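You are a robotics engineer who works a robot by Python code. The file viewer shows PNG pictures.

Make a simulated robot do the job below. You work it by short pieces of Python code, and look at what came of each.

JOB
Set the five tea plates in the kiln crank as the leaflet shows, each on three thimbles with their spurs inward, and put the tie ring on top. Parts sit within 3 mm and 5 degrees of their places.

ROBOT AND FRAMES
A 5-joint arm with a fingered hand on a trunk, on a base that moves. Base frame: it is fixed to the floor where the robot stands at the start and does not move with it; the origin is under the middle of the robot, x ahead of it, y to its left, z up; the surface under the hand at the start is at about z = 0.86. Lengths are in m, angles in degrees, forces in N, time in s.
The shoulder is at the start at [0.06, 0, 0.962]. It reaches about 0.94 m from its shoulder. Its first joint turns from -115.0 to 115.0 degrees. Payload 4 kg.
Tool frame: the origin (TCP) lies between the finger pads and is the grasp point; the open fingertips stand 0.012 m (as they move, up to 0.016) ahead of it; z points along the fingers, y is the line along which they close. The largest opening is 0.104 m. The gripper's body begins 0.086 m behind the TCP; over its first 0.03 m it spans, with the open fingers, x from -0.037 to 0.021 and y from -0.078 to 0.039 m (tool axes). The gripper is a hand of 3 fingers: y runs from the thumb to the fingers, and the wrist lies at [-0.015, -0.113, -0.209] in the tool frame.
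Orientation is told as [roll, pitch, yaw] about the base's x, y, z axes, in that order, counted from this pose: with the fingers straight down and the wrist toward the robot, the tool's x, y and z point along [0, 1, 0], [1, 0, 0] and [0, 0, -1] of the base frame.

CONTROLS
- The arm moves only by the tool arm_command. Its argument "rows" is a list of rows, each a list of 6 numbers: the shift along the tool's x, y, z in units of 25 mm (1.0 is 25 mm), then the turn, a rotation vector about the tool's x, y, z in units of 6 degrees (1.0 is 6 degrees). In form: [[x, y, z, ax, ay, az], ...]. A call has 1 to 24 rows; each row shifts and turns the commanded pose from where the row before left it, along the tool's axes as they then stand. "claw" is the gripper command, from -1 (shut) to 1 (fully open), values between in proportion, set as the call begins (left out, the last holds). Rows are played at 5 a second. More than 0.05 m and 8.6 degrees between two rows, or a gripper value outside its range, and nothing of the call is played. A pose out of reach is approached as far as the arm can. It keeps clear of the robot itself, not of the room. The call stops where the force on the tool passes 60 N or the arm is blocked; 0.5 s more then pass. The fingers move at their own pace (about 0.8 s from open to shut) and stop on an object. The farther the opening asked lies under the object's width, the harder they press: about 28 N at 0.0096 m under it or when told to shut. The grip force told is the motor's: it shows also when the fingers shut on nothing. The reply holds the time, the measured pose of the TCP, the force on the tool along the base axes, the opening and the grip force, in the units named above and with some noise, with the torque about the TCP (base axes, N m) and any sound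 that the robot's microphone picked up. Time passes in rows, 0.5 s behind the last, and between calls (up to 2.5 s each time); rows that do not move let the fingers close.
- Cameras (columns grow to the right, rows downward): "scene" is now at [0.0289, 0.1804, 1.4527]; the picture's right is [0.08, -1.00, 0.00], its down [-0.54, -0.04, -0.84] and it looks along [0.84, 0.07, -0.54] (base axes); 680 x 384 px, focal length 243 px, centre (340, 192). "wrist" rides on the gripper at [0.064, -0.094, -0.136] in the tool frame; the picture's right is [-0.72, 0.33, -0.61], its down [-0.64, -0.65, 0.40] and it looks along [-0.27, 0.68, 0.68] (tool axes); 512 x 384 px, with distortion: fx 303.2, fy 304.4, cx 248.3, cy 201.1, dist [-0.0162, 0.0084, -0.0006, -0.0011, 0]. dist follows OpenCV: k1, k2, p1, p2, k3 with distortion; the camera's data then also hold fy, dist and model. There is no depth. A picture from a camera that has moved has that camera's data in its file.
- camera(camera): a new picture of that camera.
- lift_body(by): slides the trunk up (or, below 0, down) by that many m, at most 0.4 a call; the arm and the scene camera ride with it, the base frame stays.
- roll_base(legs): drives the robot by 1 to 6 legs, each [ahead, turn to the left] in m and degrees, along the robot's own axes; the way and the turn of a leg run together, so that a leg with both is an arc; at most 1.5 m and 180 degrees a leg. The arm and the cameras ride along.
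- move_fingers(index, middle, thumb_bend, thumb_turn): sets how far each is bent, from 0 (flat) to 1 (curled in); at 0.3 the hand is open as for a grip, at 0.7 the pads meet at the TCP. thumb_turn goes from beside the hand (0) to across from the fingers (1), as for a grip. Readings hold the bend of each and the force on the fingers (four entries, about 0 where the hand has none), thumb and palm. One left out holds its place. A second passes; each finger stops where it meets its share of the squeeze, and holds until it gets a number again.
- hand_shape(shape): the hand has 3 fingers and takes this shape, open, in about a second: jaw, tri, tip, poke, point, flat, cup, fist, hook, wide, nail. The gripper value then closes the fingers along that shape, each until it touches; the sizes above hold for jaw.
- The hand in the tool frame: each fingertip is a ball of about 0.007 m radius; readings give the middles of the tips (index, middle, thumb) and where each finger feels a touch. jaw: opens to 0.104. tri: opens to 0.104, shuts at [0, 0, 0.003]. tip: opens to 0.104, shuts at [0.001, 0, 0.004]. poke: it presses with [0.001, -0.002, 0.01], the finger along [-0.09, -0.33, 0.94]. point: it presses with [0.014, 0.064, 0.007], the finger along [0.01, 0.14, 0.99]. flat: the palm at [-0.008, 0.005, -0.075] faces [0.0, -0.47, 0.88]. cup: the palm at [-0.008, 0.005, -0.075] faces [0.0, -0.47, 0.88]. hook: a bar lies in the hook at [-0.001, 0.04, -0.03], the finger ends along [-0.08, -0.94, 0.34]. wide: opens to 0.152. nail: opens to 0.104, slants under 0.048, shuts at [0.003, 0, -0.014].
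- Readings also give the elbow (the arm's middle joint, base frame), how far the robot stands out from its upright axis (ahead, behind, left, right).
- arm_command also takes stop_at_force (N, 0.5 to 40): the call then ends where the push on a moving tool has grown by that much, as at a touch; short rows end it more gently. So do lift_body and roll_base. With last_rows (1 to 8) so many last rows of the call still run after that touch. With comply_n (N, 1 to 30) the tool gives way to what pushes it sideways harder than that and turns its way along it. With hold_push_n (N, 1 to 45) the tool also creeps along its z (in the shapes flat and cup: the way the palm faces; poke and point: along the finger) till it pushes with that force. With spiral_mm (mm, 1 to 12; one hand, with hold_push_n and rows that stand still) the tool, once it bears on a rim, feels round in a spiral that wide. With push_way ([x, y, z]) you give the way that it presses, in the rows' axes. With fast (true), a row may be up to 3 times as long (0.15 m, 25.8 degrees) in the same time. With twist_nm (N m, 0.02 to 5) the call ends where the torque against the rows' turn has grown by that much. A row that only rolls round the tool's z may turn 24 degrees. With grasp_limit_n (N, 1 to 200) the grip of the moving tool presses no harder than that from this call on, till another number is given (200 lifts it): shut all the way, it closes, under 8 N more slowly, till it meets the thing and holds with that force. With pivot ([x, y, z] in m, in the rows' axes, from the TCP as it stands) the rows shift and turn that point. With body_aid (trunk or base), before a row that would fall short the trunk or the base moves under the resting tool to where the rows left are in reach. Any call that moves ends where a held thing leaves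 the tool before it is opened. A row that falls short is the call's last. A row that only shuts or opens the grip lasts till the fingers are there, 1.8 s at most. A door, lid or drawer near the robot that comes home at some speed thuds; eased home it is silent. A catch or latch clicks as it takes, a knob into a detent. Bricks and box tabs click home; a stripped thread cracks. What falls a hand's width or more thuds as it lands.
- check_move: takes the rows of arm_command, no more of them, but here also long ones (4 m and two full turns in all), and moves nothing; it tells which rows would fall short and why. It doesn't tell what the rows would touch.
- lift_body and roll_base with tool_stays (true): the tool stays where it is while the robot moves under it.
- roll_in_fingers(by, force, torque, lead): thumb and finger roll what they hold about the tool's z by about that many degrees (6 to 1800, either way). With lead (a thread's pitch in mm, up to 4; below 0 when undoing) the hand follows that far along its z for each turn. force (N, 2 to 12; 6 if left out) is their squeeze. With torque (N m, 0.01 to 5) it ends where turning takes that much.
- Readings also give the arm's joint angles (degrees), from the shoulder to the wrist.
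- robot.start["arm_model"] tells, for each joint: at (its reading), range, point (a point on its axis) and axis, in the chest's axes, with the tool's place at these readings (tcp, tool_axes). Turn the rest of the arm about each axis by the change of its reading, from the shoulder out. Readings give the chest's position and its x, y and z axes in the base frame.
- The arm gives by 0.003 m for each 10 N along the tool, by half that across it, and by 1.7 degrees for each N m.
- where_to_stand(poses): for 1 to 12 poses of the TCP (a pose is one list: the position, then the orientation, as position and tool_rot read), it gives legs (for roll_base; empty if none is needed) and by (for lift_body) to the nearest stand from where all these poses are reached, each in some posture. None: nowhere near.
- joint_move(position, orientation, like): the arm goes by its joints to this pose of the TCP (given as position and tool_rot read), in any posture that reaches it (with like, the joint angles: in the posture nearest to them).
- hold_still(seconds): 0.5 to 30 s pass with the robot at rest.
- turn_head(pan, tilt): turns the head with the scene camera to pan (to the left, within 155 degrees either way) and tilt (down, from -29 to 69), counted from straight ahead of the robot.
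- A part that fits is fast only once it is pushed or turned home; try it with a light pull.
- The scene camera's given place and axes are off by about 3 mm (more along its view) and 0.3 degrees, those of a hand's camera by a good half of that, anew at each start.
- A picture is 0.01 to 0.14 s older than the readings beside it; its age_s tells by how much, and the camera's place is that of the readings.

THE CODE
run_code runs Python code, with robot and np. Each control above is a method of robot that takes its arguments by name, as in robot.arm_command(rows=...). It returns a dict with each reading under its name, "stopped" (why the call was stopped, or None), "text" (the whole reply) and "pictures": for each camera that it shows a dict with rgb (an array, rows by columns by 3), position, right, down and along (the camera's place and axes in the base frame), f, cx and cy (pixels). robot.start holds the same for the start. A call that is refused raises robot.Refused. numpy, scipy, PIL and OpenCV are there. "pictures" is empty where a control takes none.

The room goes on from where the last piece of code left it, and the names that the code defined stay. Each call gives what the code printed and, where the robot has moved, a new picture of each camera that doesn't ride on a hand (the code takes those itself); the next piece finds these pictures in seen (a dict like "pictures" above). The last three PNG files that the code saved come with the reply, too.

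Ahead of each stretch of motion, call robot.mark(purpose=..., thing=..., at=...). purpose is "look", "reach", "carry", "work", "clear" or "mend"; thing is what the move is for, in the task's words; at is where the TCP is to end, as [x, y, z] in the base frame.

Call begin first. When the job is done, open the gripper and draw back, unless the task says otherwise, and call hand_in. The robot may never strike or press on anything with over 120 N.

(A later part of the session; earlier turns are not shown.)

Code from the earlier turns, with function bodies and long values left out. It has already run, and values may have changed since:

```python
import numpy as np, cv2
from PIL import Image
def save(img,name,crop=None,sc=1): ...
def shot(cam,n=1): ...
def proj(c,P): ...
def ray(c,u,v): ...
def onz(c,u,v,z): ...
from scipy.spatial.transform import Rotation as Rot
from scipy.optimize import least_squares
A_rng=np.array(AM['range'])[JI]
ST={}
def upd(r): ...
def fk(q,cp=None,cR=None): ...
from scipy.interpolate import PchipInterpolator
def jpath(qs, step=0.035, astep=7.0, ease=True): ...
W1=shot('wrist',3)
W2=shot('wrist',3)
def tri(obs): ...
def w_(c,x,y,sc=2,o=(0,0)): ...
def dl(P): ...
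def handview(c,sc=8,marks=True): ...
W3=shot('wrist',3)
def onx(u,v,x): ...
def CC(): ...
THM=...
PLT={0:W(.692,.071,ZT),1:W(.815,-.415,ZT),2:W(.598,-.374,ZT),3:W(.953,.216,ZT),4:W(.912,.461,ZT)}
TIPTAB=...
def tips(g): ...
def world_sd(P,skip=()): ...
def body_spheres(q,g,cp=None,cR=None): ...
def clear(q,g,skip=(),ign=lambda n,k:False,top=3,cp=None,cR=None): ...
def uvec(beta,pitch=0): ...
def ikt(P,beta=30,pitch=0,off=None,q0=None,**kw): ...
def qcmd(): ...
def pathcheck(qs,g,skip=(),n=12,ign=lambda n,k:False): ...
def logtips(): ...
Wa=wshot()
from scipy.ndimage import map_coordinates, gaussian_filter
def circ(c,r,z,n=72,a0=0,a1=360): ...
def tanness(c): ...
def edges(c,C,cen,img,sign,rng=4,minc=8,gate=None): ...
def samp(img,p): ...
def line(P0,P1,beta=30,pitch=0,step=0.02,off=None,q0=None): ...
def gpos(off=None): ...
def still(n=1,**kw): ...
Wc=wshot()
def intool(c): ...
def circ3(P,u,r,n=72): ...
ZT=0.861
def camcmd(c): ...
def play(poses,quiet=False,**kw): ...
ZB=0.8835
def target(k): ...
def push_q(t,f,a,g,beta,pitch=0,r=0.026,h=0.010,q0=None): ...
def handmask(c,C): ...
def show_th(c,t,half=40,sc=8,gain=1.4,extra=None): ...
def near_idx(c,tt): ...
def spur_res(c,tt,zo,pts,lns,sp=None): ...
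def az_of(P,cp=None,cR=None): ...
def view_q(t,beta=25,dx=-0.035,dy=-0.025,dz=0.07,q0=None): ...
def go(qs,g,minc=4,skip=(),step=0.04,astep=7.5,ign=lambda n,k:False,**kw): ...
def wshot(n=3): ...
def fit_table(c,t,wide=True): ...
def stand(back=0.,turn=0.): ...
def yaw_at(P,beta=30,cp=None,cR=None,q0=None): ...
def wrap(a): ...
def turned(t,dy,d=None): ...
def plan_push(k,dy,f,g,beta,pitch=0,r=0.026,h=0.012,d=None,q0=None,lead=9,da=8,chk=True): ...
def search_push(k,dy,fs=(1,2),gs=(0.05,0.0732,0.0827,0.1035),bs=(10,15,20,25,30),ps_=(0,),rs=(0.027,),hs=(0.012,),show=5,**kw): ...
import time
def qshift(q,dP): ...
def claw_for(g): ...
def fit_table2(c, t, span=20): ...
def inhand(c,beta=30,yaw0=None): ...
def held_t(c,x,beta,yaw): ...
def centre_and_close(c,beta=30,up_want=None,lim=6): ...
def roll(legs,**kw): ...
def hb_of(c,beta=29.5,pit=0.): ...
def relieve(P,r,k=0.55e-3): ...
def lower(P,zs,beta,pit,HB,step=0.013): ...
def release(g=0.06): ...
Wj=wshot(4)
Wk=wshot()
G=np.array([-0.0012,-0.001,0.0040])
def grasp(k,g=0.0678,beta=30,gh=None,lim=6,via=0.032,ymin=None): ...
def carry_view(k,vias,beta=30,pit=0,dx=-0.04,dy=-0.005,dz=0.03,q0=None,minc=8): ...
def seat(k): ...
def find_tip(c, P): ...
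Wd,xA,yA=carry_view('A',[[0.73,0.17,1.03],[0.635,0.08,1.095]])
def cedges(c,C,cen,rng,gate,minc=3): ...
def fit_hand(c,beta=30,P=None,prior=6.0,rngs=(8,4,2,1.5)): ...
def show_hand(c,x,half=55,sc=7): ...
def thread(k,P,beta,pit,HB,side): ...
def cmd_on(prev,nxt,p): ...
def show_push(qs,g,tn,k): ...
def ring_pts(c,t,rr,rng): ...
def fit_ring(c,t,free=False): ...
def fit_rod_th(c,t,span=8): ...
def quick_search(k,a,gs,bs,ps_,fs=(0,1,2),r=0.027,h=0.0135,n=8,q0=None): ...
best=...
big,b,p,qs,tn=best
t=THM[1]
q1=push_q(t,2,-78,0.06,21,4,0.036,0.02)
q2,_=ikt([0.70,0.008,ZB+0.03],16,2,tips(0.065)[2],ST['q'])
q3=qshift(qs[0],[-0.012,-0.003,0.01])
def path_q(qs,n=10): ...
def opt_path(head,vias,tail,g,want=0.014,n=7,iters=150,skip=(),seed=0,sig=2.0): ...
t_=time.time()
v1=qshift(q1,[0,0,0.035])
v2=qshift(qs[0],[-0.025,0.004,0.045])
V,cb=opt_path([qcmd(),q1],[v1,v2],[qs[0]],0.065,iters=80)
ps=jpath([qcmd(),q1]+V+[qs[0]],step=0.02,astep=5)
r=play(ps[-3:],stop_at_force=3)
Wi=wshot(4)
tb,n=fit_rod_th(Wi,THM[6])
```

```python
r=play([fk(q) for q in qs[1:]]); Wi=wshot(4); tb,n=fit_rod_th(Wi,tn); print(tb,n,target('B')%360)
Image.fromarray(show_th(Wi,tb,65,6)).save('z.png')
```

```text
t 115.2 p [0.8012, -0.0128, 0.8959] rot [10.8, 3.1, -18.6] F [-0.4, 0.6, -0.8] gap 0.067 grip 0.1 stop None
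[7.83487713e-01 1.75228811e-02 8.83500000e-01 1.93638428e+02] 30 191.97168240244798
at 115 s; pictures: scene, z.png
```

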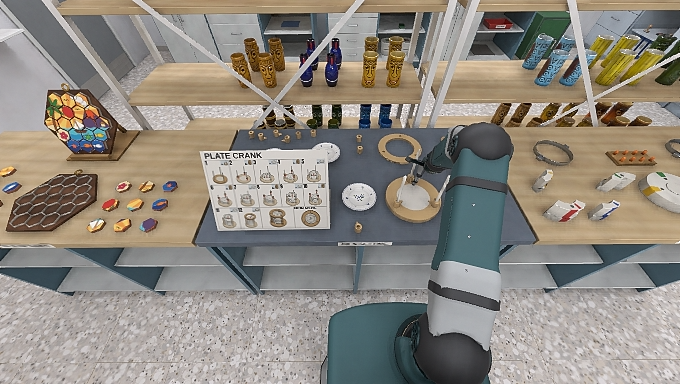

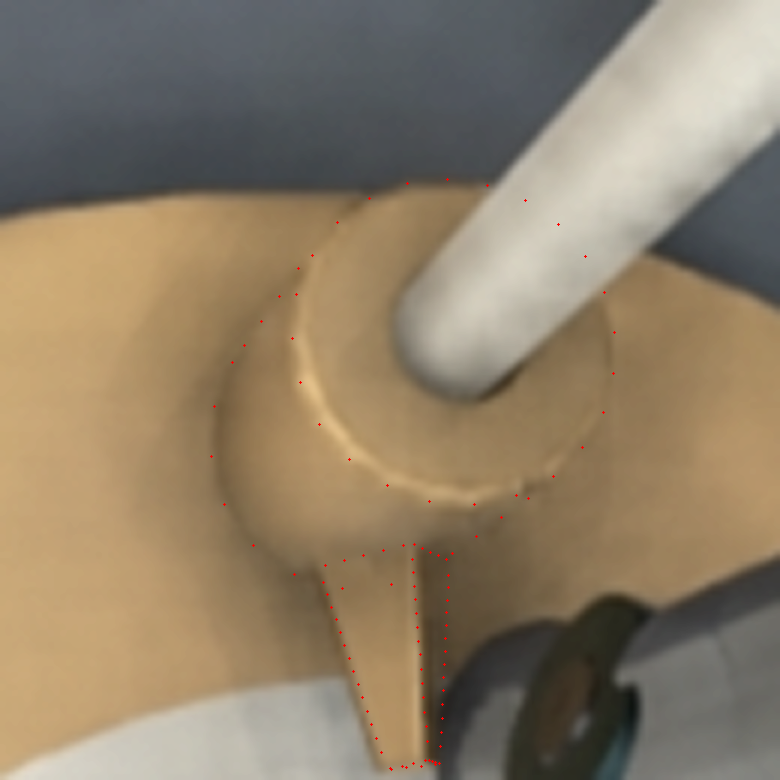

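```python
THM[6]=tb.copy(); THM[6][3]=193.3
for b in (0,4,7,10,14):
    q,e=ikt([*CC()[:2],0.905],b,0,np.array([-0.001,0,-0.014]),np.array([0,40,100,10,b*1.45])); R=fk(q)[1]
    print(b,round(np.degrees(np.arctan2(R[1,1],R[0,1])),1),clear(q,0.14,top=6,skip=('base','table')))
robot.mark(purpose='reach',thing='tea plate',at=[float(PLT[0][0]),float(PLT[0][1]),0.87])
q0_=qcmd(); q1=qshift(q0_,[0.001,-0.005,0.012]); q2=qshift(q0_,[-0.012,-0.006,0.08]); q3=qshift(q0_,[-0.03,0.0,0.185])
q4,_=ikt([0.69,0.14,1.09],7,0,G,ST['q']); q5,_=ikt([0.655,0.19,0.99],7,0,G,ST['q'])
print(pathcheck([q0_,q1,q2,q3,q4,q5],0.067,ign=lambda n,k:k=='sp6'),clear(q5,0.152))
```

```text
0 -1.9 [(-5.4, 'th6', 'i0'), (3.3, 'sp6', 'i0'), (3.5, 'rodB', 'i0'), (18.8, 'rodA', 'cam'), (29.2, 'rodC', 'roll'), (38.5, 'th1', 't1')]
4 -7.5 [(0.9, 'th6', 'i0'), (9.0, 'sp6', 'i0'), (9.7, 'rodB', 'i0'), (12.7, 'rodA', 'cam'), (28.1, 'rodC', 'roll'), (33.0, 'th1', 't1')]
7 -11.6 [(5.9, 'th6', 'i0'), (8.7, 'rodA', 'cam'), (13.3, 'sp6', 'i0'), (14.7, 'rodB', 'i0'), (28.6, 'th1', 't1'), (28.7, 'rodC', 'roll')]
10 -15.6 [(5.4, 'rodA', 'cam'), (10.9, 'th6', 'i0'), (17.8, 'sp6', 'i0'), (19.7, 'rodB', 'i0'), (23.8, 'th1', 't0'), (28.9, 'rodC', 'roll')]
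14 -20.7 [(2.1, 'rodA', 'cam'), (16.7, 'th1', 't0'), (17.3, 'th6', 'i0'), (23.0, 'sp1', 't0'), (23.1, 'rodC', 'palm'), (23.6, 'sp6', 'i0')]
[(5.3, 'th6', 't0'), (6.2, 'base', 't0'), (14.1, 'rodB', 't2'), (14.1, 'rodC', 'wrist')] [(77.1, 'rodA', 'palm'), (111.7, 'leaflet', 'cam'), (118.5, 'th0', 't0')]
at 115 s; pictures: none, as the robot has not moved
```

```python
r=go([q1,q2,q3,q4,q5],0.067,minc=4,ign=lambda n,k:k=='sp6',claw=1)
r=upd(robot.hand_shape(shape='wide')); logtips(); TIPW={r['finger_gap']:np.array(r['fingertips'])}
Wp=wshot(4); save(Wp['rgb'],'w.png',None,2); print(Wp['dev'])
Sx=shot('scene',6); Sx['tool']=(ST['p'].copy(),ST['R'].copy()); Image.fromarray(handview(Sx,8,False)).save('a.png')
```

```text
clear [(5.3, 'th6', 't0'), (6.2, 'base', 't0'), (14.1, 'rodB', 't2'), (14.1, 'rodC', 'wrist')]
t 118.5 p [0.6571, 0.1903, 0.9905] rot [6.7, 0.2, 8.8] F [0.0, -0.6, -0.3] gap 0.0983 grip 0.1 stop None
gap 0.1482 bend [0.14, 0.18, 0.0, 1.0] tips [[0.0067, 0.0818, -0.0134], [-0.0113, 0.081, -0.0107], [-0.0005, -0.0827, -0.0132]] ff [0.1, 0.0, 0.0, 0.0, 0.1, 0.1]
[ 0.17649023 -0.46208172 -1.77725203]
(np.int64(318), np.int64(126)) cam in tool [ 0.14  -0.593 -0.658]
at 119 s; pictures: scene, w.png, a.png
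```

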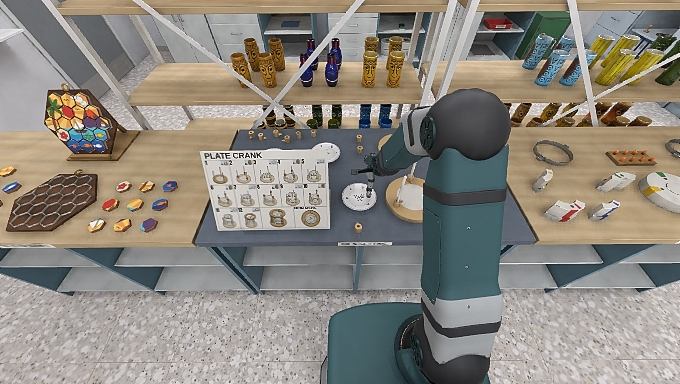

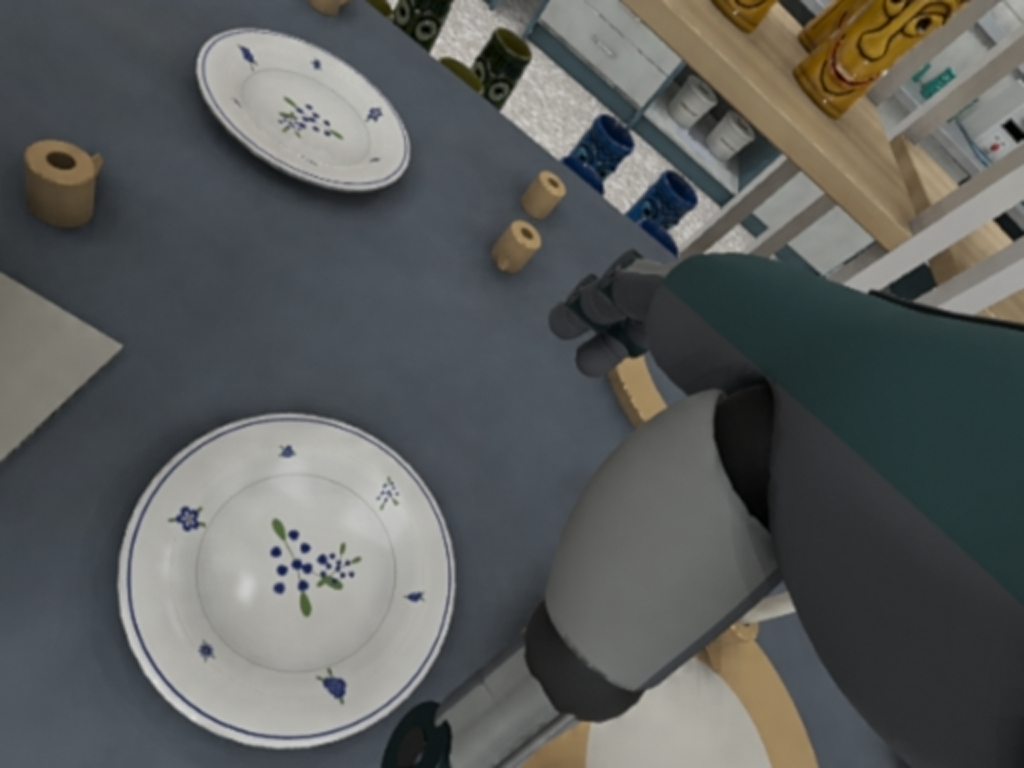

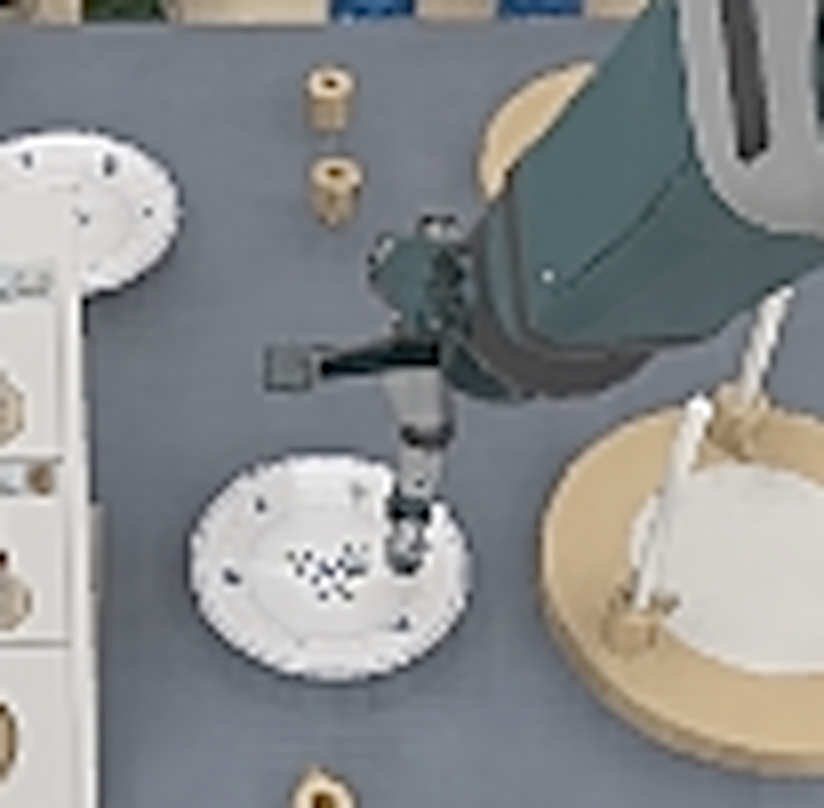

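```python
TIPTAB.pop(0.152,None); TIPTAB[0.1482]=np.array([[0.0067,0.0818,-0.0134],[-0.0113,0.081,-0.0107],[-0.0005,-0.0827,-0.0132]])
RP=0.07; HP=0.015
def plate_edges(c,P,R_,rng,n=120):
    L=c['rgb'][...,2].astype(float); C=circ(P,R_,P[2],n); C=C[handmask(c,C)] if False else C
    T=tanness(c); hi=np.percentile(map_coordinates(L,proj(c,circ(P,R_-0.012,P[2]-0.003,40)).T[::-1],order=1,mode='nearest'),70)
    return edges(c,C,P,L,-1,rng,8,lambda e,d:samp(L,e-1.3*d)>0.62*hi and samp(L,e+3*d)<0.72*hi and samp(L,e+5.5*d)<0.72*hi and samp(L,e-11*d)>0.7*hi)
def fit_plate(cs,P,free_z=False,free_r=False,rngs=(10,4,2)):
    x=np.r_[P,RP]
    for rng in rngs:
        E=[plate_edges(c,x[:3],x[3],rng) for c in cs]; D=[(np.array(c['position']),np.array([ray(c,*e) for e in Ek]).reshape(-1,3)) for c,Ek in zip(cs,E)]
        def f(y):
            z=y[2] if free_z else P[2]; R_=y[3] if free_r else RP; res=[]
            for o,d in D:
                X=o+d*((z-o[2])/d[:,2])[:,None]; res.append((np.hypot(X[:,0]-y[0],X[:,1]-y[1])-R_)*1e3)
            return np.r_[np.concatenate(res),(y[2]-P[2])*(0.1 if free_z else 1e3),(y[3]-RP)*(0.1 if free_r else 1e3)]
        s=least_squares(f,x,loss='cauchy',f_scale=0.4,x_scale=1e-3); x=s.x
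    return x,[len(e) for e in E],round(float(np.median(np.abs(s.fun))),2)
P0=onz(*w_(Wp,287,580),0.876); print(P0)
for z in (0.872,0.876,0.88): print(fit_plate([Wp],onz(*w_(Wp,287,580),z),free_r=True))
print('Wp+Wd',fit_plate([Wp,Wd],P0,True,True)); print('Wp+W1',fit_plate([Wp,W1],P0,True,True))
p3=onz(*w_(Wp,303,110),0.876); print('p3',fit_plate([Wp,Wk],p3,True,True),fit_plate([Wp],p3,False,True))
print('p2',fit_plate([W2,W3],np.r_[0.664,-0.241,0.876],True,True)); print('p1',fit_plate([W2,W3,Wj],np.r_[0.886,-0.236,0.876],True,True))
t14=fit_table(Wp,np.r_[onz(*w_(Wp,63,185),ZT+0.015)[:2],ZT,0]); print(t14,dl(t14[:3])); THM[14]=t14
print(dl(onz(*w_(Wp,122,346),ZT)),dl(onz(*w_(Wp,0,272),ZT)),dl(onz(*w_(Wp,0,462),ZT)))
print('centre motif',tri([w_(Wp,296,565),w_(Wd,48,737)]),'flower',tri([w_(Wp,388,493),w_(Wd,80,630),w_(W1,40,195)]))
save(Wj['rgb'],'z.png',(175,85,300,165),9)
```

```text
[0.65264921 0.21660679 0.876     ]
(array([0.66731752, 0.21507282, 0.872     , 0.07214665]), [120], 0.11)
(array([0.66562041, 0.21519949, 0.876     , 0.07105287]), [120], 0.1)
(array([0.6639233 , 0.21532616, 0.88      , 0.0699591 ]), [120], 0.1)
Wp+Wd (array([0.66475774, 0.2152258 , 0.87777874, 0.07053557]), [120, 48], 0.13)
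Wp+W1 (array([0.66410957, 0.21531564, 0.87936871, 0.07010077]), [120, 50], 0.14)
p3 (array([0.87986364, 0.40653082, 0.88923055, 0.06808643]), [116, 43], 0.36) (array([0.89726156, 0.41653638, 0.876     , 0.07167751]), [116], 0.29)
p2 (array([ 0.66246271, -0.24016192,  0.87869315,  0.07037647]), [119, 56], 0.3)
p1 (array([ 0.88080964, -0.23565126,  0.87851763,  0.07048524]), [107, 115, 51], 0.32)
[ 0.72108074  0.42011448  0.861      16.8359726 ] [0.792 0.264 0.861]
[0.744 0.196 0.861] [0.744 0.253 0.861] [0.675 0.194 0.861]
centre motif (array([0.66202539, 0.21763832, 0.86730066]), [[-0.8, 1.2], [-0.2, -1.2]]) flower (array([0.71411571, 0.20820485, 0.87675897]), [[-0.7, 1.0], [-0.7, -0.5], [0.7, 0.0]])
at 119 s; pictures: z.png
```

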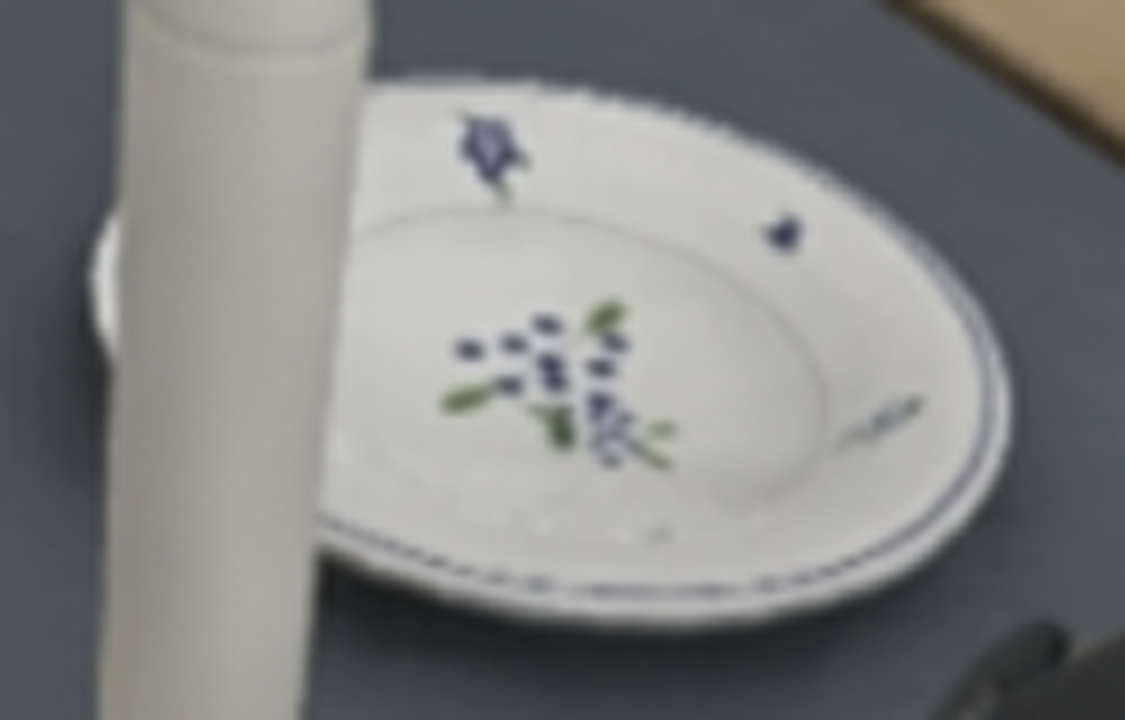

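```python
ZR=0.0175; PLT[0]=np.array([0.6645,0.2153,ZT]); PLT[1]=np.array([0.8808,-0.2357,ZT]); PLT[2]=np.array([0.6625,-0.2402,ZT]); PLT[3]=np.array([0.8945,0.4148,ZT])
print(onx(415,745,0.002),onx(565,655,0.002),onx(567,320,0.0067),onx(594,302,0.0075),onx(635,287,0.009))
GP=np.array([-0.0015,-0.0005,-0.0128]); BP=7
Pp=PLT[0]+[0,0,ZR]
qa,_=ikt(Pp+[0,-0.002,0.04],BP,0,GP,ST['q']); qb,_=ikt(Pp+[0,0,0.014],BP,0,GP,ST['q'])
r=go([qa,qb],0.1482,minc=2,step=0.03,skip=('pl0',)); Wq=wshot()
def plate_in_tool(c,z,beta):
    x,n,e=fit_plate([camcmd(c)],np.r_[gpos(GP)[:2],z],False,True); return x,n,e
print(plate_in_tool(Wq,Pp[2]+0.001,BP),Wq['dev'],gpos(GP)); save(Wq['rgb'],'w.png',None,2)
```

```text
(array([ 0.002 , -0.0627, -0.0208]), 0.000192) (array([ 0.002 , -0.0489, -0.0577]), 0.000166) (array([ 0.0067,  0.0816, -0.0158]), 0.000358) (array([ 0.0075,  0.0779, -0.0311]), 0.000336) (array([ 0.009 ,  0.0624, -0.0539]), 0.000292)
clear [(21.2, 'table', 'm0'), (32.3, 'sp0', 't0'), (42.2, 'th0', 't0'), (48.1, 'leaflet', 'cam')]
t 120.9 p [0.665, 0.2174, 0.8768] rot [6.7, 0.1, 10.9] F [-0.6, -0.5, -0.1] gap 0.1515 grip 0.1 stop None
(array([0.66432968, 0.21595677, 0.8795    , 0.0705654 ]), [70], 0.11) [ 1.51741385 -1.00987742 -2.63903748] [0.6645 0.2153 0.8925]
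at 121 s; pictures: scene, w.png
```

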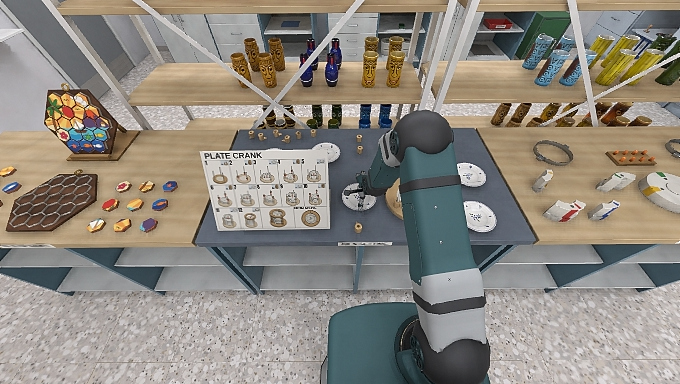

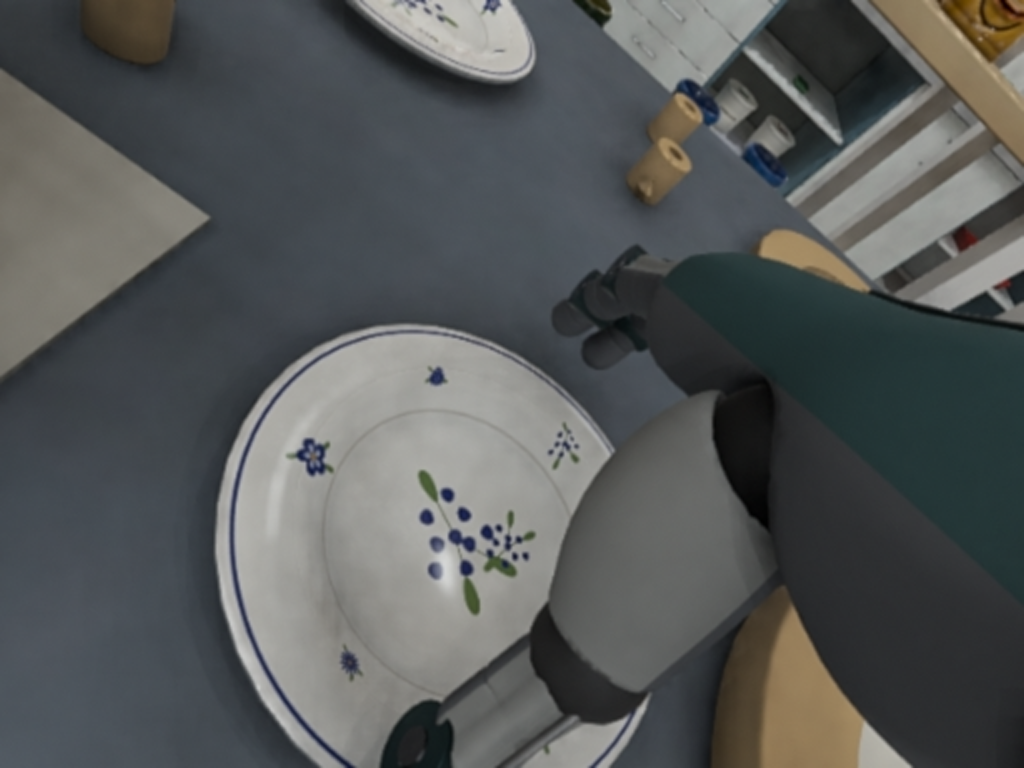

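```python
Pp=np.array([0.6642,0.2158,0.8795])
r=play(line(gpos(GP),Pp,BP,step=0.004,off=GP),stop_at_force=3); logtips()
r=still(1,claw=0.3,grasp_limit_n=10); logtips(); print(r.get('touch'))
if r['grip_force']<7: r=still(3); logtips(); print(r.get('touch'))
Wr=wshot(); save(Wr['rgb'],'w.png',None,2)
```

```text
t 122.2 p [0.6645, 0.2175, 0.866] rot [6.7, 0.1, 10.9] F [0.0, 0.1, 0.6] gap 0.1515 grip 0.0 stop None
gap 0.1515 bend [0.14, 0.16, 0.0, 1.0] tips [[0.0064, 0.0828, -0.0138], [-0.0101, 0.0838, -0.0139], [-0.0005, -0.0836, -0.015]] ff [0.1, 0.0, 0.1, 0.0, 0.0, 0.0]
t 123.3 p [0.6648, 0.2175, 0.8665] rot [6.7, 0.1, 10.9] F [1.5, -0.2, 3.4] gap 0.1344 grip 5.4 stop None
gap 0.1344 bend [0.22, 0.24, 0.0, 1.0] tips [[0.0065, 0.0721, -0.0051], [-0.0106, 0.0702, -0.0033], [0.0002, -0.077, -0.0089]] ff [4.0, 1.5, 0.0, 0.0, 4.6, 0.0]
[[0.007, 0.0658, -0.0091], [-0.0105, 0.0653, -0.007], [-0.0005, -0.0692, -0.0087]]
t 124.0 p [0.6647, 0.217, 0.8663] rot [6.7, 0.2, 10.9] F [0.2, -0.6, 4.3] gap 0.13 grip 10.2 stop None
gap 0.13 bend [0.21, 0.24, 0.0, 1.0] tips [[0.0056, 0.0726, -0.0065], [-0.0105, 0.0714, -0.0034], [0.0011, -0.0755, -0.0064]] ff [7.6, 3.8, 0.0, 0.0, 11.6, 0.0]
[[0.0062, 0.0676, -0.0092], [-0.0107, 0.0678, -0.0065], [-0.0007, -0.0673, -0.0099]]
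at 124 s; pictures: scene, w.png
```

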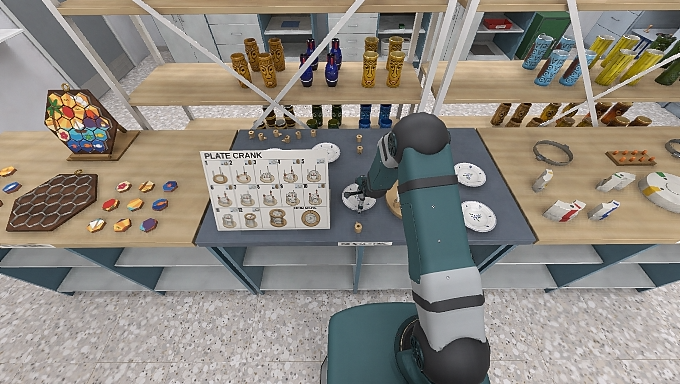

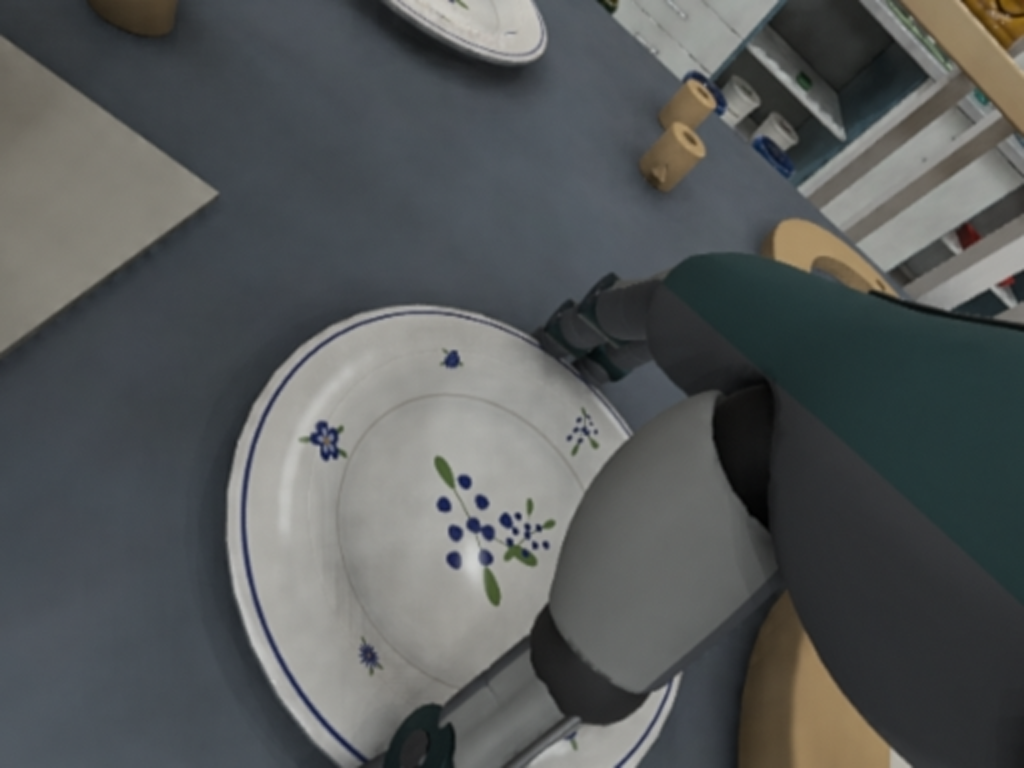

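```python
def fit_plate_tool(c,beta=7,P=None,rngs=(10,4,2)):
    ct=intool(c); L=c['rgb'][...,2].astype(float); x=np.r_[np.array([-0.001,0,-0.009]) if P is None else P[:3],beta if P is None else P[3],0 if P is None else P[4]]; o=ct['position']
    for rng in rngs:
        u=uvec(x[3],x[4]); C=circ3(x[:3],u,RP+0.0003,160)
        # the blue line is free of the background: find its dark centre
        Cb=circ3(x[:3]-0.0012*u,u,RB,160); uv=proj(ct,Cb); tg=np.gradient(uv,axis=0); n=np.c_[tg[:,1],-tg[:,0]]; n/=np.linalg.norm(n,axis=1)[:,None]
        Rr=c['rgb'][...,0].astype(float); s=np.arange(-rng-3,rng+3.01,0.25); E=[]
        for p,d in zip(uv,n):
            X=p+s[:,None]*d
            if X.min()<1 or X[:,0].max()>510 or X[:,1].max()>382: continue
            v=map_coordinates(Rr,X.T[::-1],order=3,prefilter=False); k=9; sc=np.minimum(v[:-2*k],v[2*k:])-v[k:-k]; i=np.argmax(sc)
            if sc[i]>14 and 0<i<len(sc)-1 and min(v[i],v[i+2*k])>0.55*np.percentile(Rr,97):
                j=i+k; j=j-3+np.argmin(v[j-3:j+4]); E.append(X[j])
        D=np.array([ray(ct,*e) for e in E]).reshape(-1,3)
        def f(x):
            u=uvec(x[3],x[4]); P=x[:3]-0.0012*u; X=o+D*(((P-o)@u)/(D@u))[:,None]
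            return np.r_[(np.linalg.norm(X-P,axis=1)-RB)*1e3,(x[3]-beta)*0.02,x[4]*0.02]
        s_=least_squares(f,x,loss='cauchy',f_scale=0.2,x_scale=[1e-3]*3+[1,1]); x=s_.x
    return x,len(D),round(float(np.median(np.abs(s_.fun))),3)
RB=0.0667
for rb in (0.066,0.0667,0.0674):
    RB=rb; p,R=Wp['cmd']; x,n,e=fit_plate_tool(Wp,7,np.r_[R.T@(PLT[0]+[0,0,ZR]-p),7,0]); print(rb,(p+R@x[:3]).round(4),x[3:].round(1),n,e)
RB=0.0667
print('on table',fit_plate_tool(Wr))
robot.mark(purpose='carry',thing='tea plate',at=[float(CC()[0]),float(CC()[1]),0.895])
r=play(line(gpos(GP),gpos(GP)+[0,0,0.015],BP,step=0.005,off=GP)+[fk(ikt(gpos(GP)+[0,0,0.015],BP,0,GP,ST['q'])[0])]*2); logtips(); print(r.get('touch'),r.get('mean force'))
Ws=wshot(1); print(fit_plate_tool(Ws)); 
for i in range(3): Ws=wshot(4); print(fit_plate_tool(Ws))
save(Ws['rgb'],'w.png',None,2)
```

```text
0.066 [0.6634 0.2162 0.8826] [ 6.4 -0.4] 126 0.001
0.0667 [0.6645 0.2161 0.88  ] [ 6.4 -0.4] 127 0.002
0.0674 [0.6657 0.216  0.8773] [ 6.4 -0.4] 127 0.003
on table (array([-9.86714018e-04, -1.38603759e-03, -1.06373890e-02,  6.54508224e+00,
       -4.13014937e-01]), 80, 0.001)
t 125.5 p [0.6657, 0.2181, 0.8815] rot [7.0, -0.1, 11.0] F [0.8, 0.3, 3.2] gap 0.1139 grip 5.6 stop None
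gap 0.1139 bend [0.3, 0.28, 0.14, 0.97] tips [[0.006, 0.0601, 0.0018], [-0.0113, 0.0619, 0.0025], [-0.0002, -0.0649, -0.0015]] ff [2.2, 1.3, 0.1, 0.1, 1.1, 0.0]
[[0.0062, 0.0573, 0.0069], [-0.0107, 0.0566, 0.0057], [-0.0011, -0.0673, 0.005]] [0.51, -0.38, 2.32]
(array([-3.03897753e-03, -2.92481612e-03,  7.08120437e-03,  7.03010710e+00,
        1.84624696e+01]), 37, 0.323)
(array([-3.03750304e-03, -2.92791605e-03,  7.08270452e-03,  7.03066007e+00,
        1.84686419e+01]), 37, 0.323)
(array([-3.01124909e-03, -2.91253822e-03,  7.10167121e-03,  7.13797078e+00,
        1.85035058e+01]), 37, 0.298)
(array([-3.03750304e-03, -2.92791605e-03,  7.08270452e-03,  7.03066007e+00,
        1.84686419e+01]), 37, 0.323)
at 125 s; pictures: scene, w.png
```

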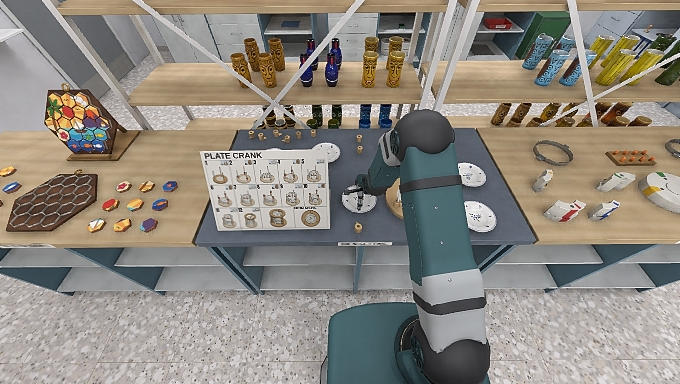

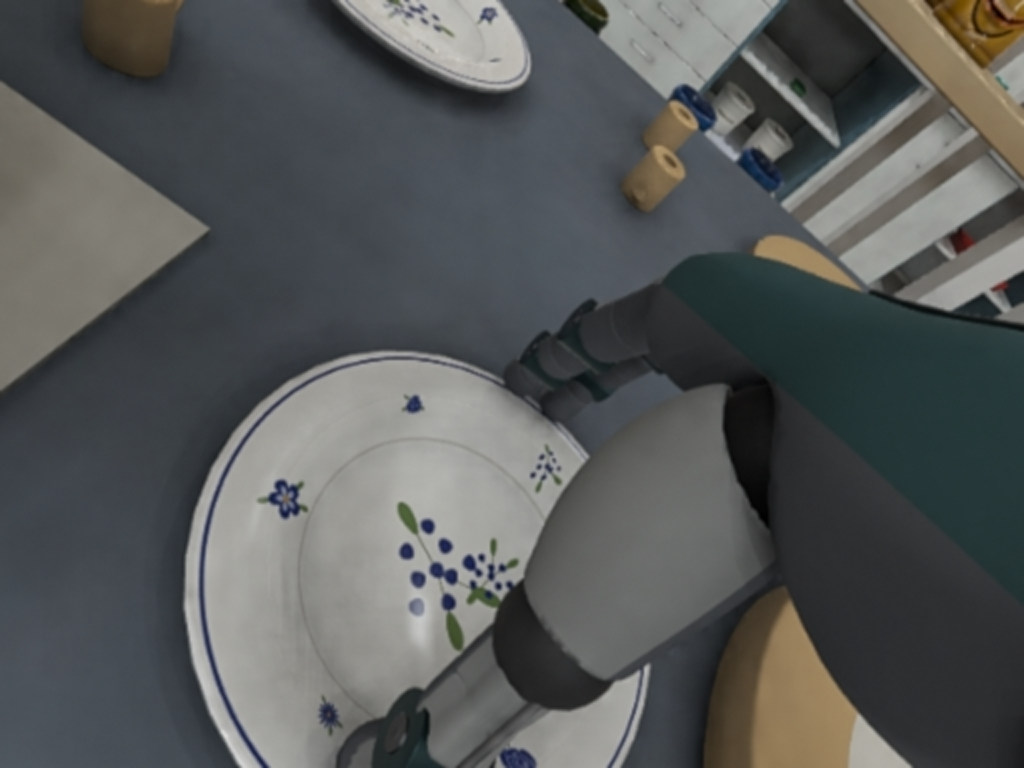

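```python
def crop(c,x0,y0,w,h,sc,gam=0.55):
    im=cv2.resize(c['rgb'][y0:y0+h,x0:x0+w],None,fx=sc,fy=sc,interpolation=cv2.INTER_CUBIC); im=(255*(im/255.)**gam).astype(np.uint8)
    for x in range(0,w,10):
        cv2.line(im,(x*sc,0),(x*sc,6),(255,255,0),1); cv2.putText(im,str(x0+x),(x*sc,18),0,0.33,(255,255,0),1)
    for y in range(10,h,10):
        cv2.line(im,(0,y*sc),(6,y*sc),(255,255,0),1); cv2.putText(im,str(y0+y),(8,y*sc+4),0,0.33,(255,255,0),1)
    return im
L_=[W3,Wa,Wc,Wq,Wr,Ws]
a=[crop(c,165,y,90,80,6) for c,y in zip(L_,(304,290,260,304,304,304))]
Image.fromarray(np.vstack([np.hstack(a[:3]),np.hstack(a[3:])])).save('a.png')
b=[crop(c,x,y,90,80,6) for c,(x,y) in zip(L_,((240,140),(230,145),(215,165),(260,115),(255,125),(240,140)))]
Image.fromarray(np.vstack([np.hstack(b[:3]),np.hstack(b[3:])])).save('b.png')
```

```text
at 125 s; pictures: a.png, b.png
```

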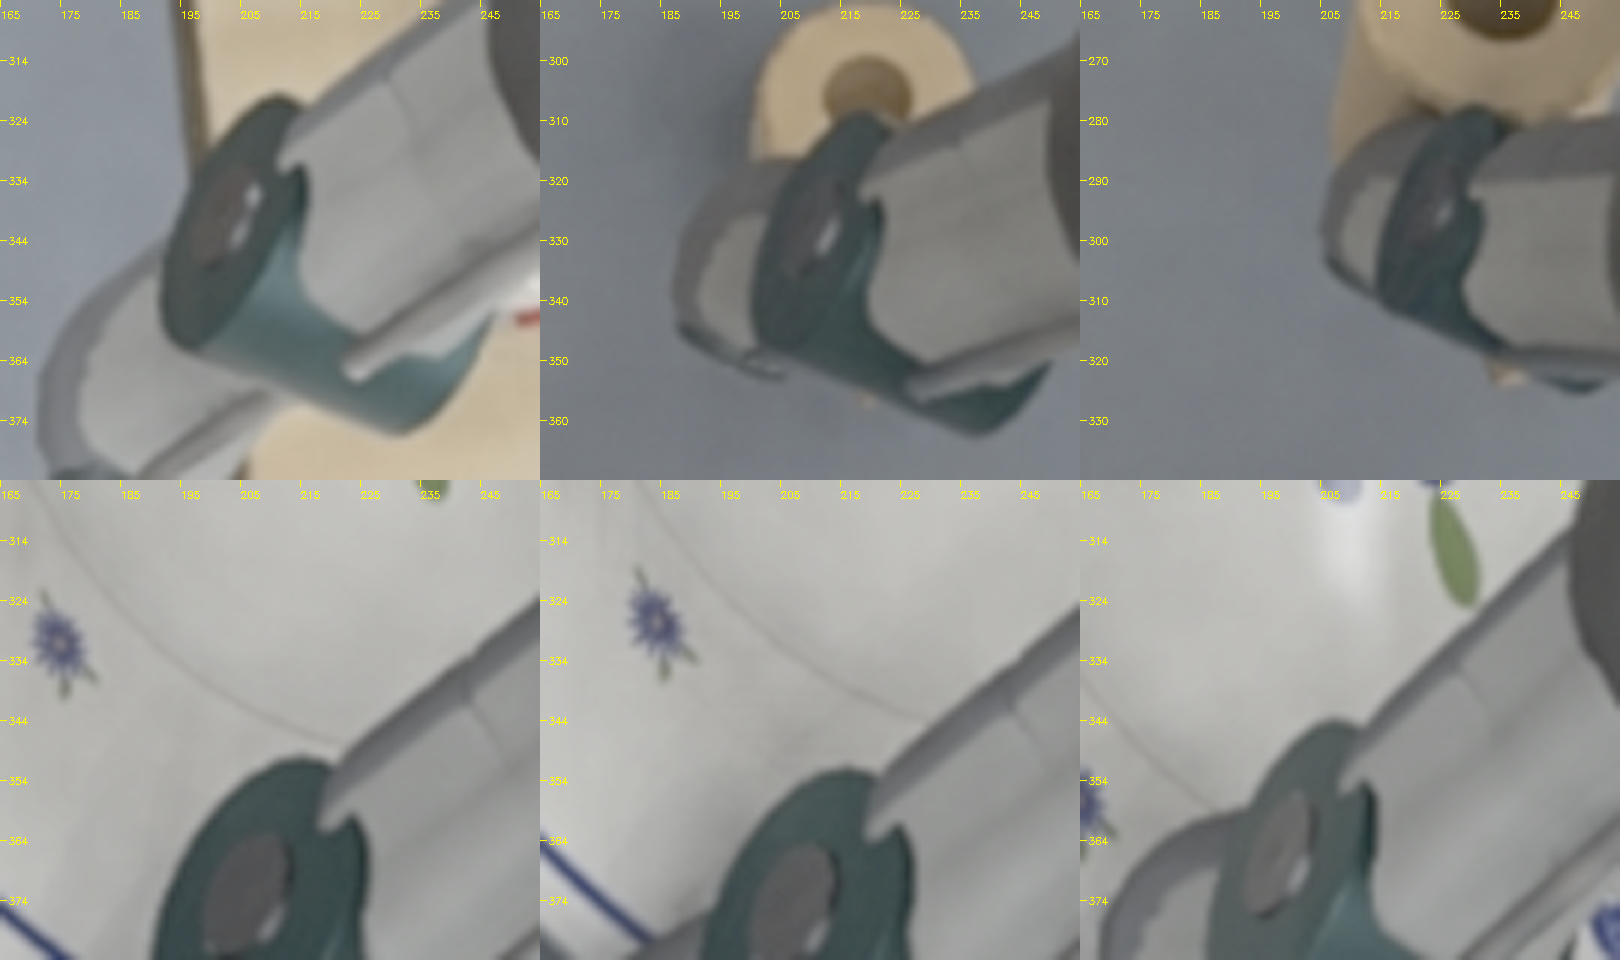

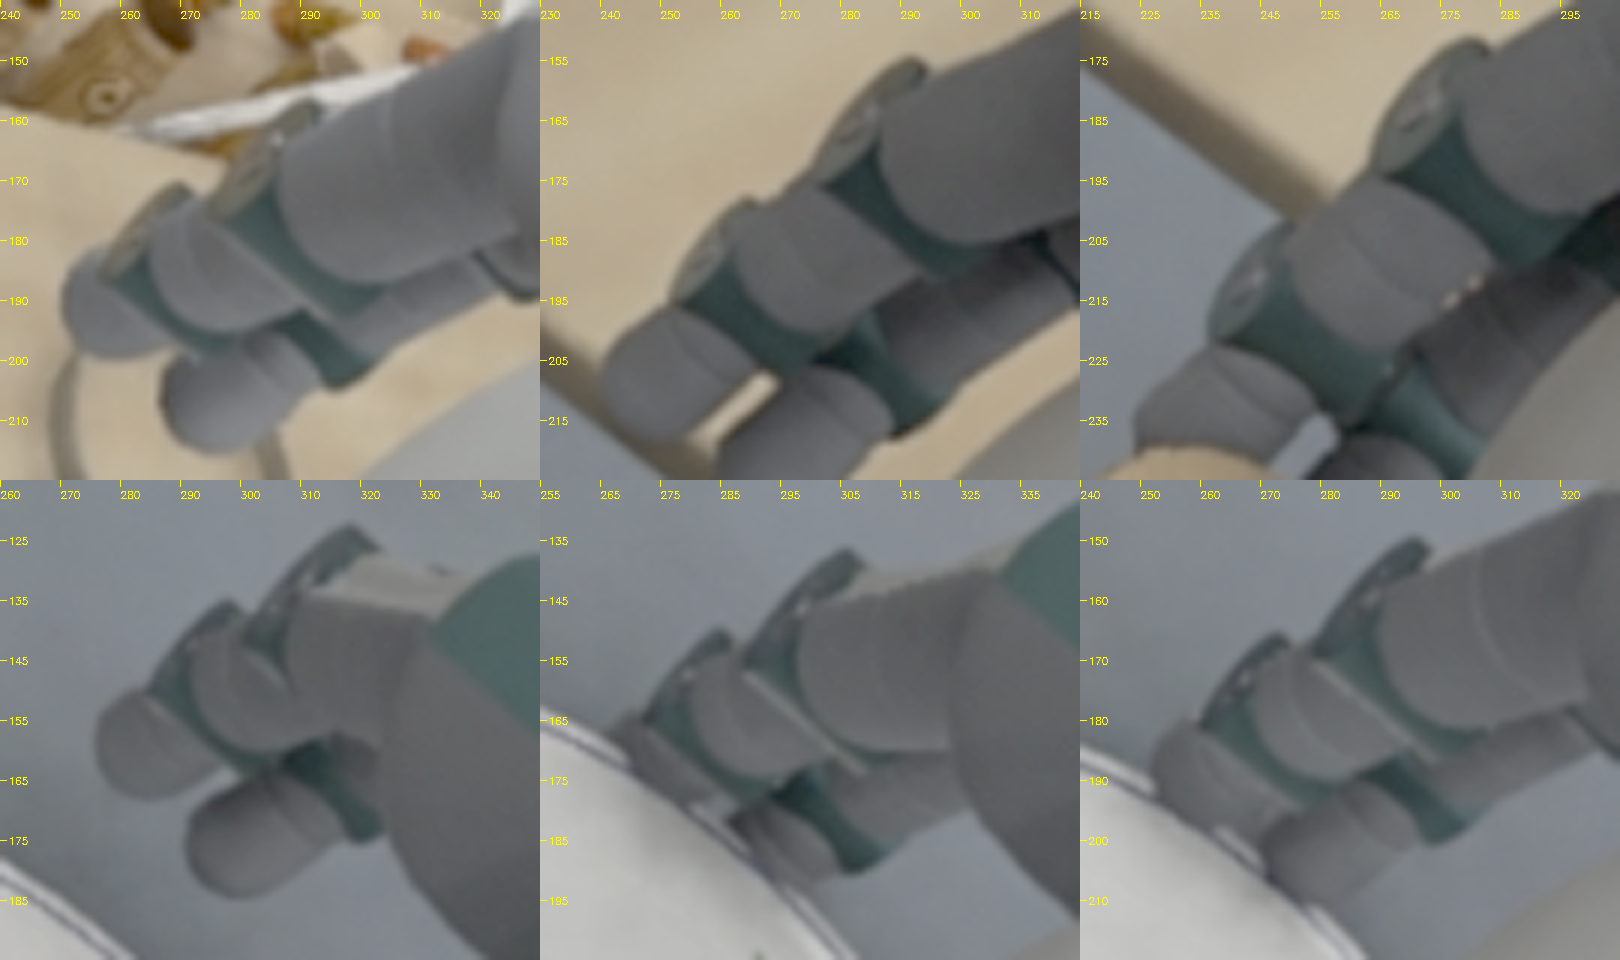

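```python
CT=intool(Wq)
def onx1(u,v,x):
    d=ray(CT,u-.5,v-.5); p=CT['position']; return p+d*(x-p[0])/d[0]
TT=np.array([(-0.0595,0.002),(-0.043,0.003),(-0.0215,0.003),(-0.0833,-0.0142),(-0.0755,-0.0064),(-0.0649,-0.0015)]); TC=[(203.5,340),(210,328),(223,295),(206,373),(207,375),(198,366)]
IT=np.array([(0.0585,0.0028),(0.0418,0.0045),(0.0135,0.0044),(0.0825,-0.0136),(0.0724,-0.006),(0.0601,0.0018)]); IC=[(264,178.5),(258,187),(241,212.5),(291.5,143),(279,157),(266,173)]; I2=[(283,166.5),(284,165),(271,182),(309,133),(297,146),(287,159)]
for x_ in (0.007,0.009,0.011):
    J=np.array([onx1(*c,x_)[1:] for c in TC]); d=TT-J; print('thumb',x_,J.round(4).tolist(),'len',np.linalg.norm(d,axis=1).round(4),'splay',np.degrees(np.arctan2(-d[:,0],d[:,1])).round(0))
for x_ in (0.0135,0.015,0.0165):
    J=np.array([onx1(*c,x_)[1:] for c in IC]); d=IT-J; J2=np.array([onx1(*c,x_+0.0007)[1:] for c in I2]); print('index',x_,'len',np.linalg.norm(d,axis=1).round(4),'splay',np.degrees(np.arctan2(d[:,0],d[:,1])).round(0),'j2',J2.round(3).tolist())
```

```text
thumb 0.007 [[-0.052, -0.0147], [-0.0468, -0.0158], [-0.0301, -0.0142], [-0.0656, -0.0278], [-0.0663, -0.0291], [-0.0628, -0.0196]] len [0.0183 0.0192 0.0193 0.0223 0.0245 0.0183] splay [ 24. -11. -26.  52.  22.   6.]
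thumb 0.009 [[-0.0535, -0.0189], [-0.0484, -0.02], [-0.0323, -0.0185], [-0.0666, -0.0316], [-0.0673, -0.0328], [-0.0639, -0.0237]] len [0.0218 0.0236 0.0241 0.0241 0.0276 0.0222] splay [ 16. -13. -27.  44.  17.   2.]
thumb 0.011 [[-0.055, -0.0231], [-0.0501, -0.0241], [-0.0346, -0.0227], [-0.0676, -0.0353], [-0.0683, -0.0365], [-0.0651, -0.0277]] len [0.0255 0.028  0.0288 0.0263 0.031  0.0262] splay [ 10. -15. -27.  37.  14.  -0.]
index 0.0135 len [0.0165 0.0156 0.0154 0.016  0.0145 0.0139] splay [ 16. -20. -59.   4.  -1.  -3.] j2 [[0.05, -0.033], [0.051, -0.034], [0.039, -0.027], [0.073, -0.048], [0.066, -0.04], [0.057, -0.034]]
index 0.015 len [0.0214 0.0184 0.0153 0.0201 0.0185 0.0179] splay [ 24.  -4. -39.  18.  15.  12.] j2 [[0.045, -0.036], [0.047, -0.037], [0.035, -0.03], [0.068, -0.051], [0.061, -0.043], [0.052, -0.037]]
index 0.0165 len [0.0266 0.0223 0.0169 0.025  0.0233 0.0227] splay [ 30.   8. -21.  27.  24.  22.] j2 [[0.041, -0.039], [0.042, -0.04], [0.031, -0.033], [0.063, -0.053], [0.057, -0.046], [0.048, -0.04]]
at 125 s; pictures: none, as the robot has not moved
```

```python
print(fit_plate_tool(Ws,7,np.r_[-0.002,-0.01,0.004,7,0]), fit_plate([camcmd(Ws)],np.r_[0.655,0.214,0.8795],False,True))
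print(ST['r']['text'])
print(Ws['cmd'][0], Wr['cmd'][0])
save(Wr['rgb'],'a.png',(240,130,340,230),8)
```

```text
(array([-2.90560346e-03, -1.12777514e-02,  4.00563521e-03,  6.65016995e+00,
       -4.59512696e-02]), 76, 0.001) (array([0.65278128, 0.21487638, 0.8795    , 0.06918071]), [60], 0.07)
t: 125.5
position: [0.6657, 0.2181, 0.8815]
tool_rot: [7.0, -0.1, 11.0]
wrist_force: [0.8, 0.3, 3.2]
mean force: [0.51, -0.38, 2.32]
ft_torque: [0.02, -0.12, 0.03]
finger_gap: 0.1139
grip_force: 5.6
shape: wide
bend: [0.3, 0.28, 0.14, 0.97]
finger forces: [2.2, 1.3, 0.1, 0.1, 1.1, 0.0]
fingertips: [[0.006, 0.0601, 0.0018], [-0.0113, 0.0619, 0.0025], [-0.0002, -0.0649, -0.0015]]
touch: [[0.0062, 0.0573, 0.0069], [-0.0107, 0.0566, 0.0057], [-0.0011, -0.0673, 0.005]]
joint angles: [-8.4, 47.7, 0.0, 110.1, 0.0, -15.5, 11.3]
elbow: [0.4012, 0.0994, 1.4026]
joints allow a turn about the tool's z of: [0.0, 0.0]
trunk travel left (down, up): [-0.714, 0.276]
robot x, y, heading: [0.0859, -0.0077, 11.5]
stands out: [0.692, 0.286, 0.326, 0.326]
chest position: [0.0842, -0.0077, 1.2009]
chest axes: [[0.9798, 0.2, 0.0002], [-0.2, 0.9798, 0.0], [-0.0002, 0.0, 1.0]]
head pan, tilt: [0.0, 52.0]
[0.66410938 0.21888815 0.88197821] [0.66410977 0.21888816 0.86697821]
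at 125 s; pictures: a.png
```

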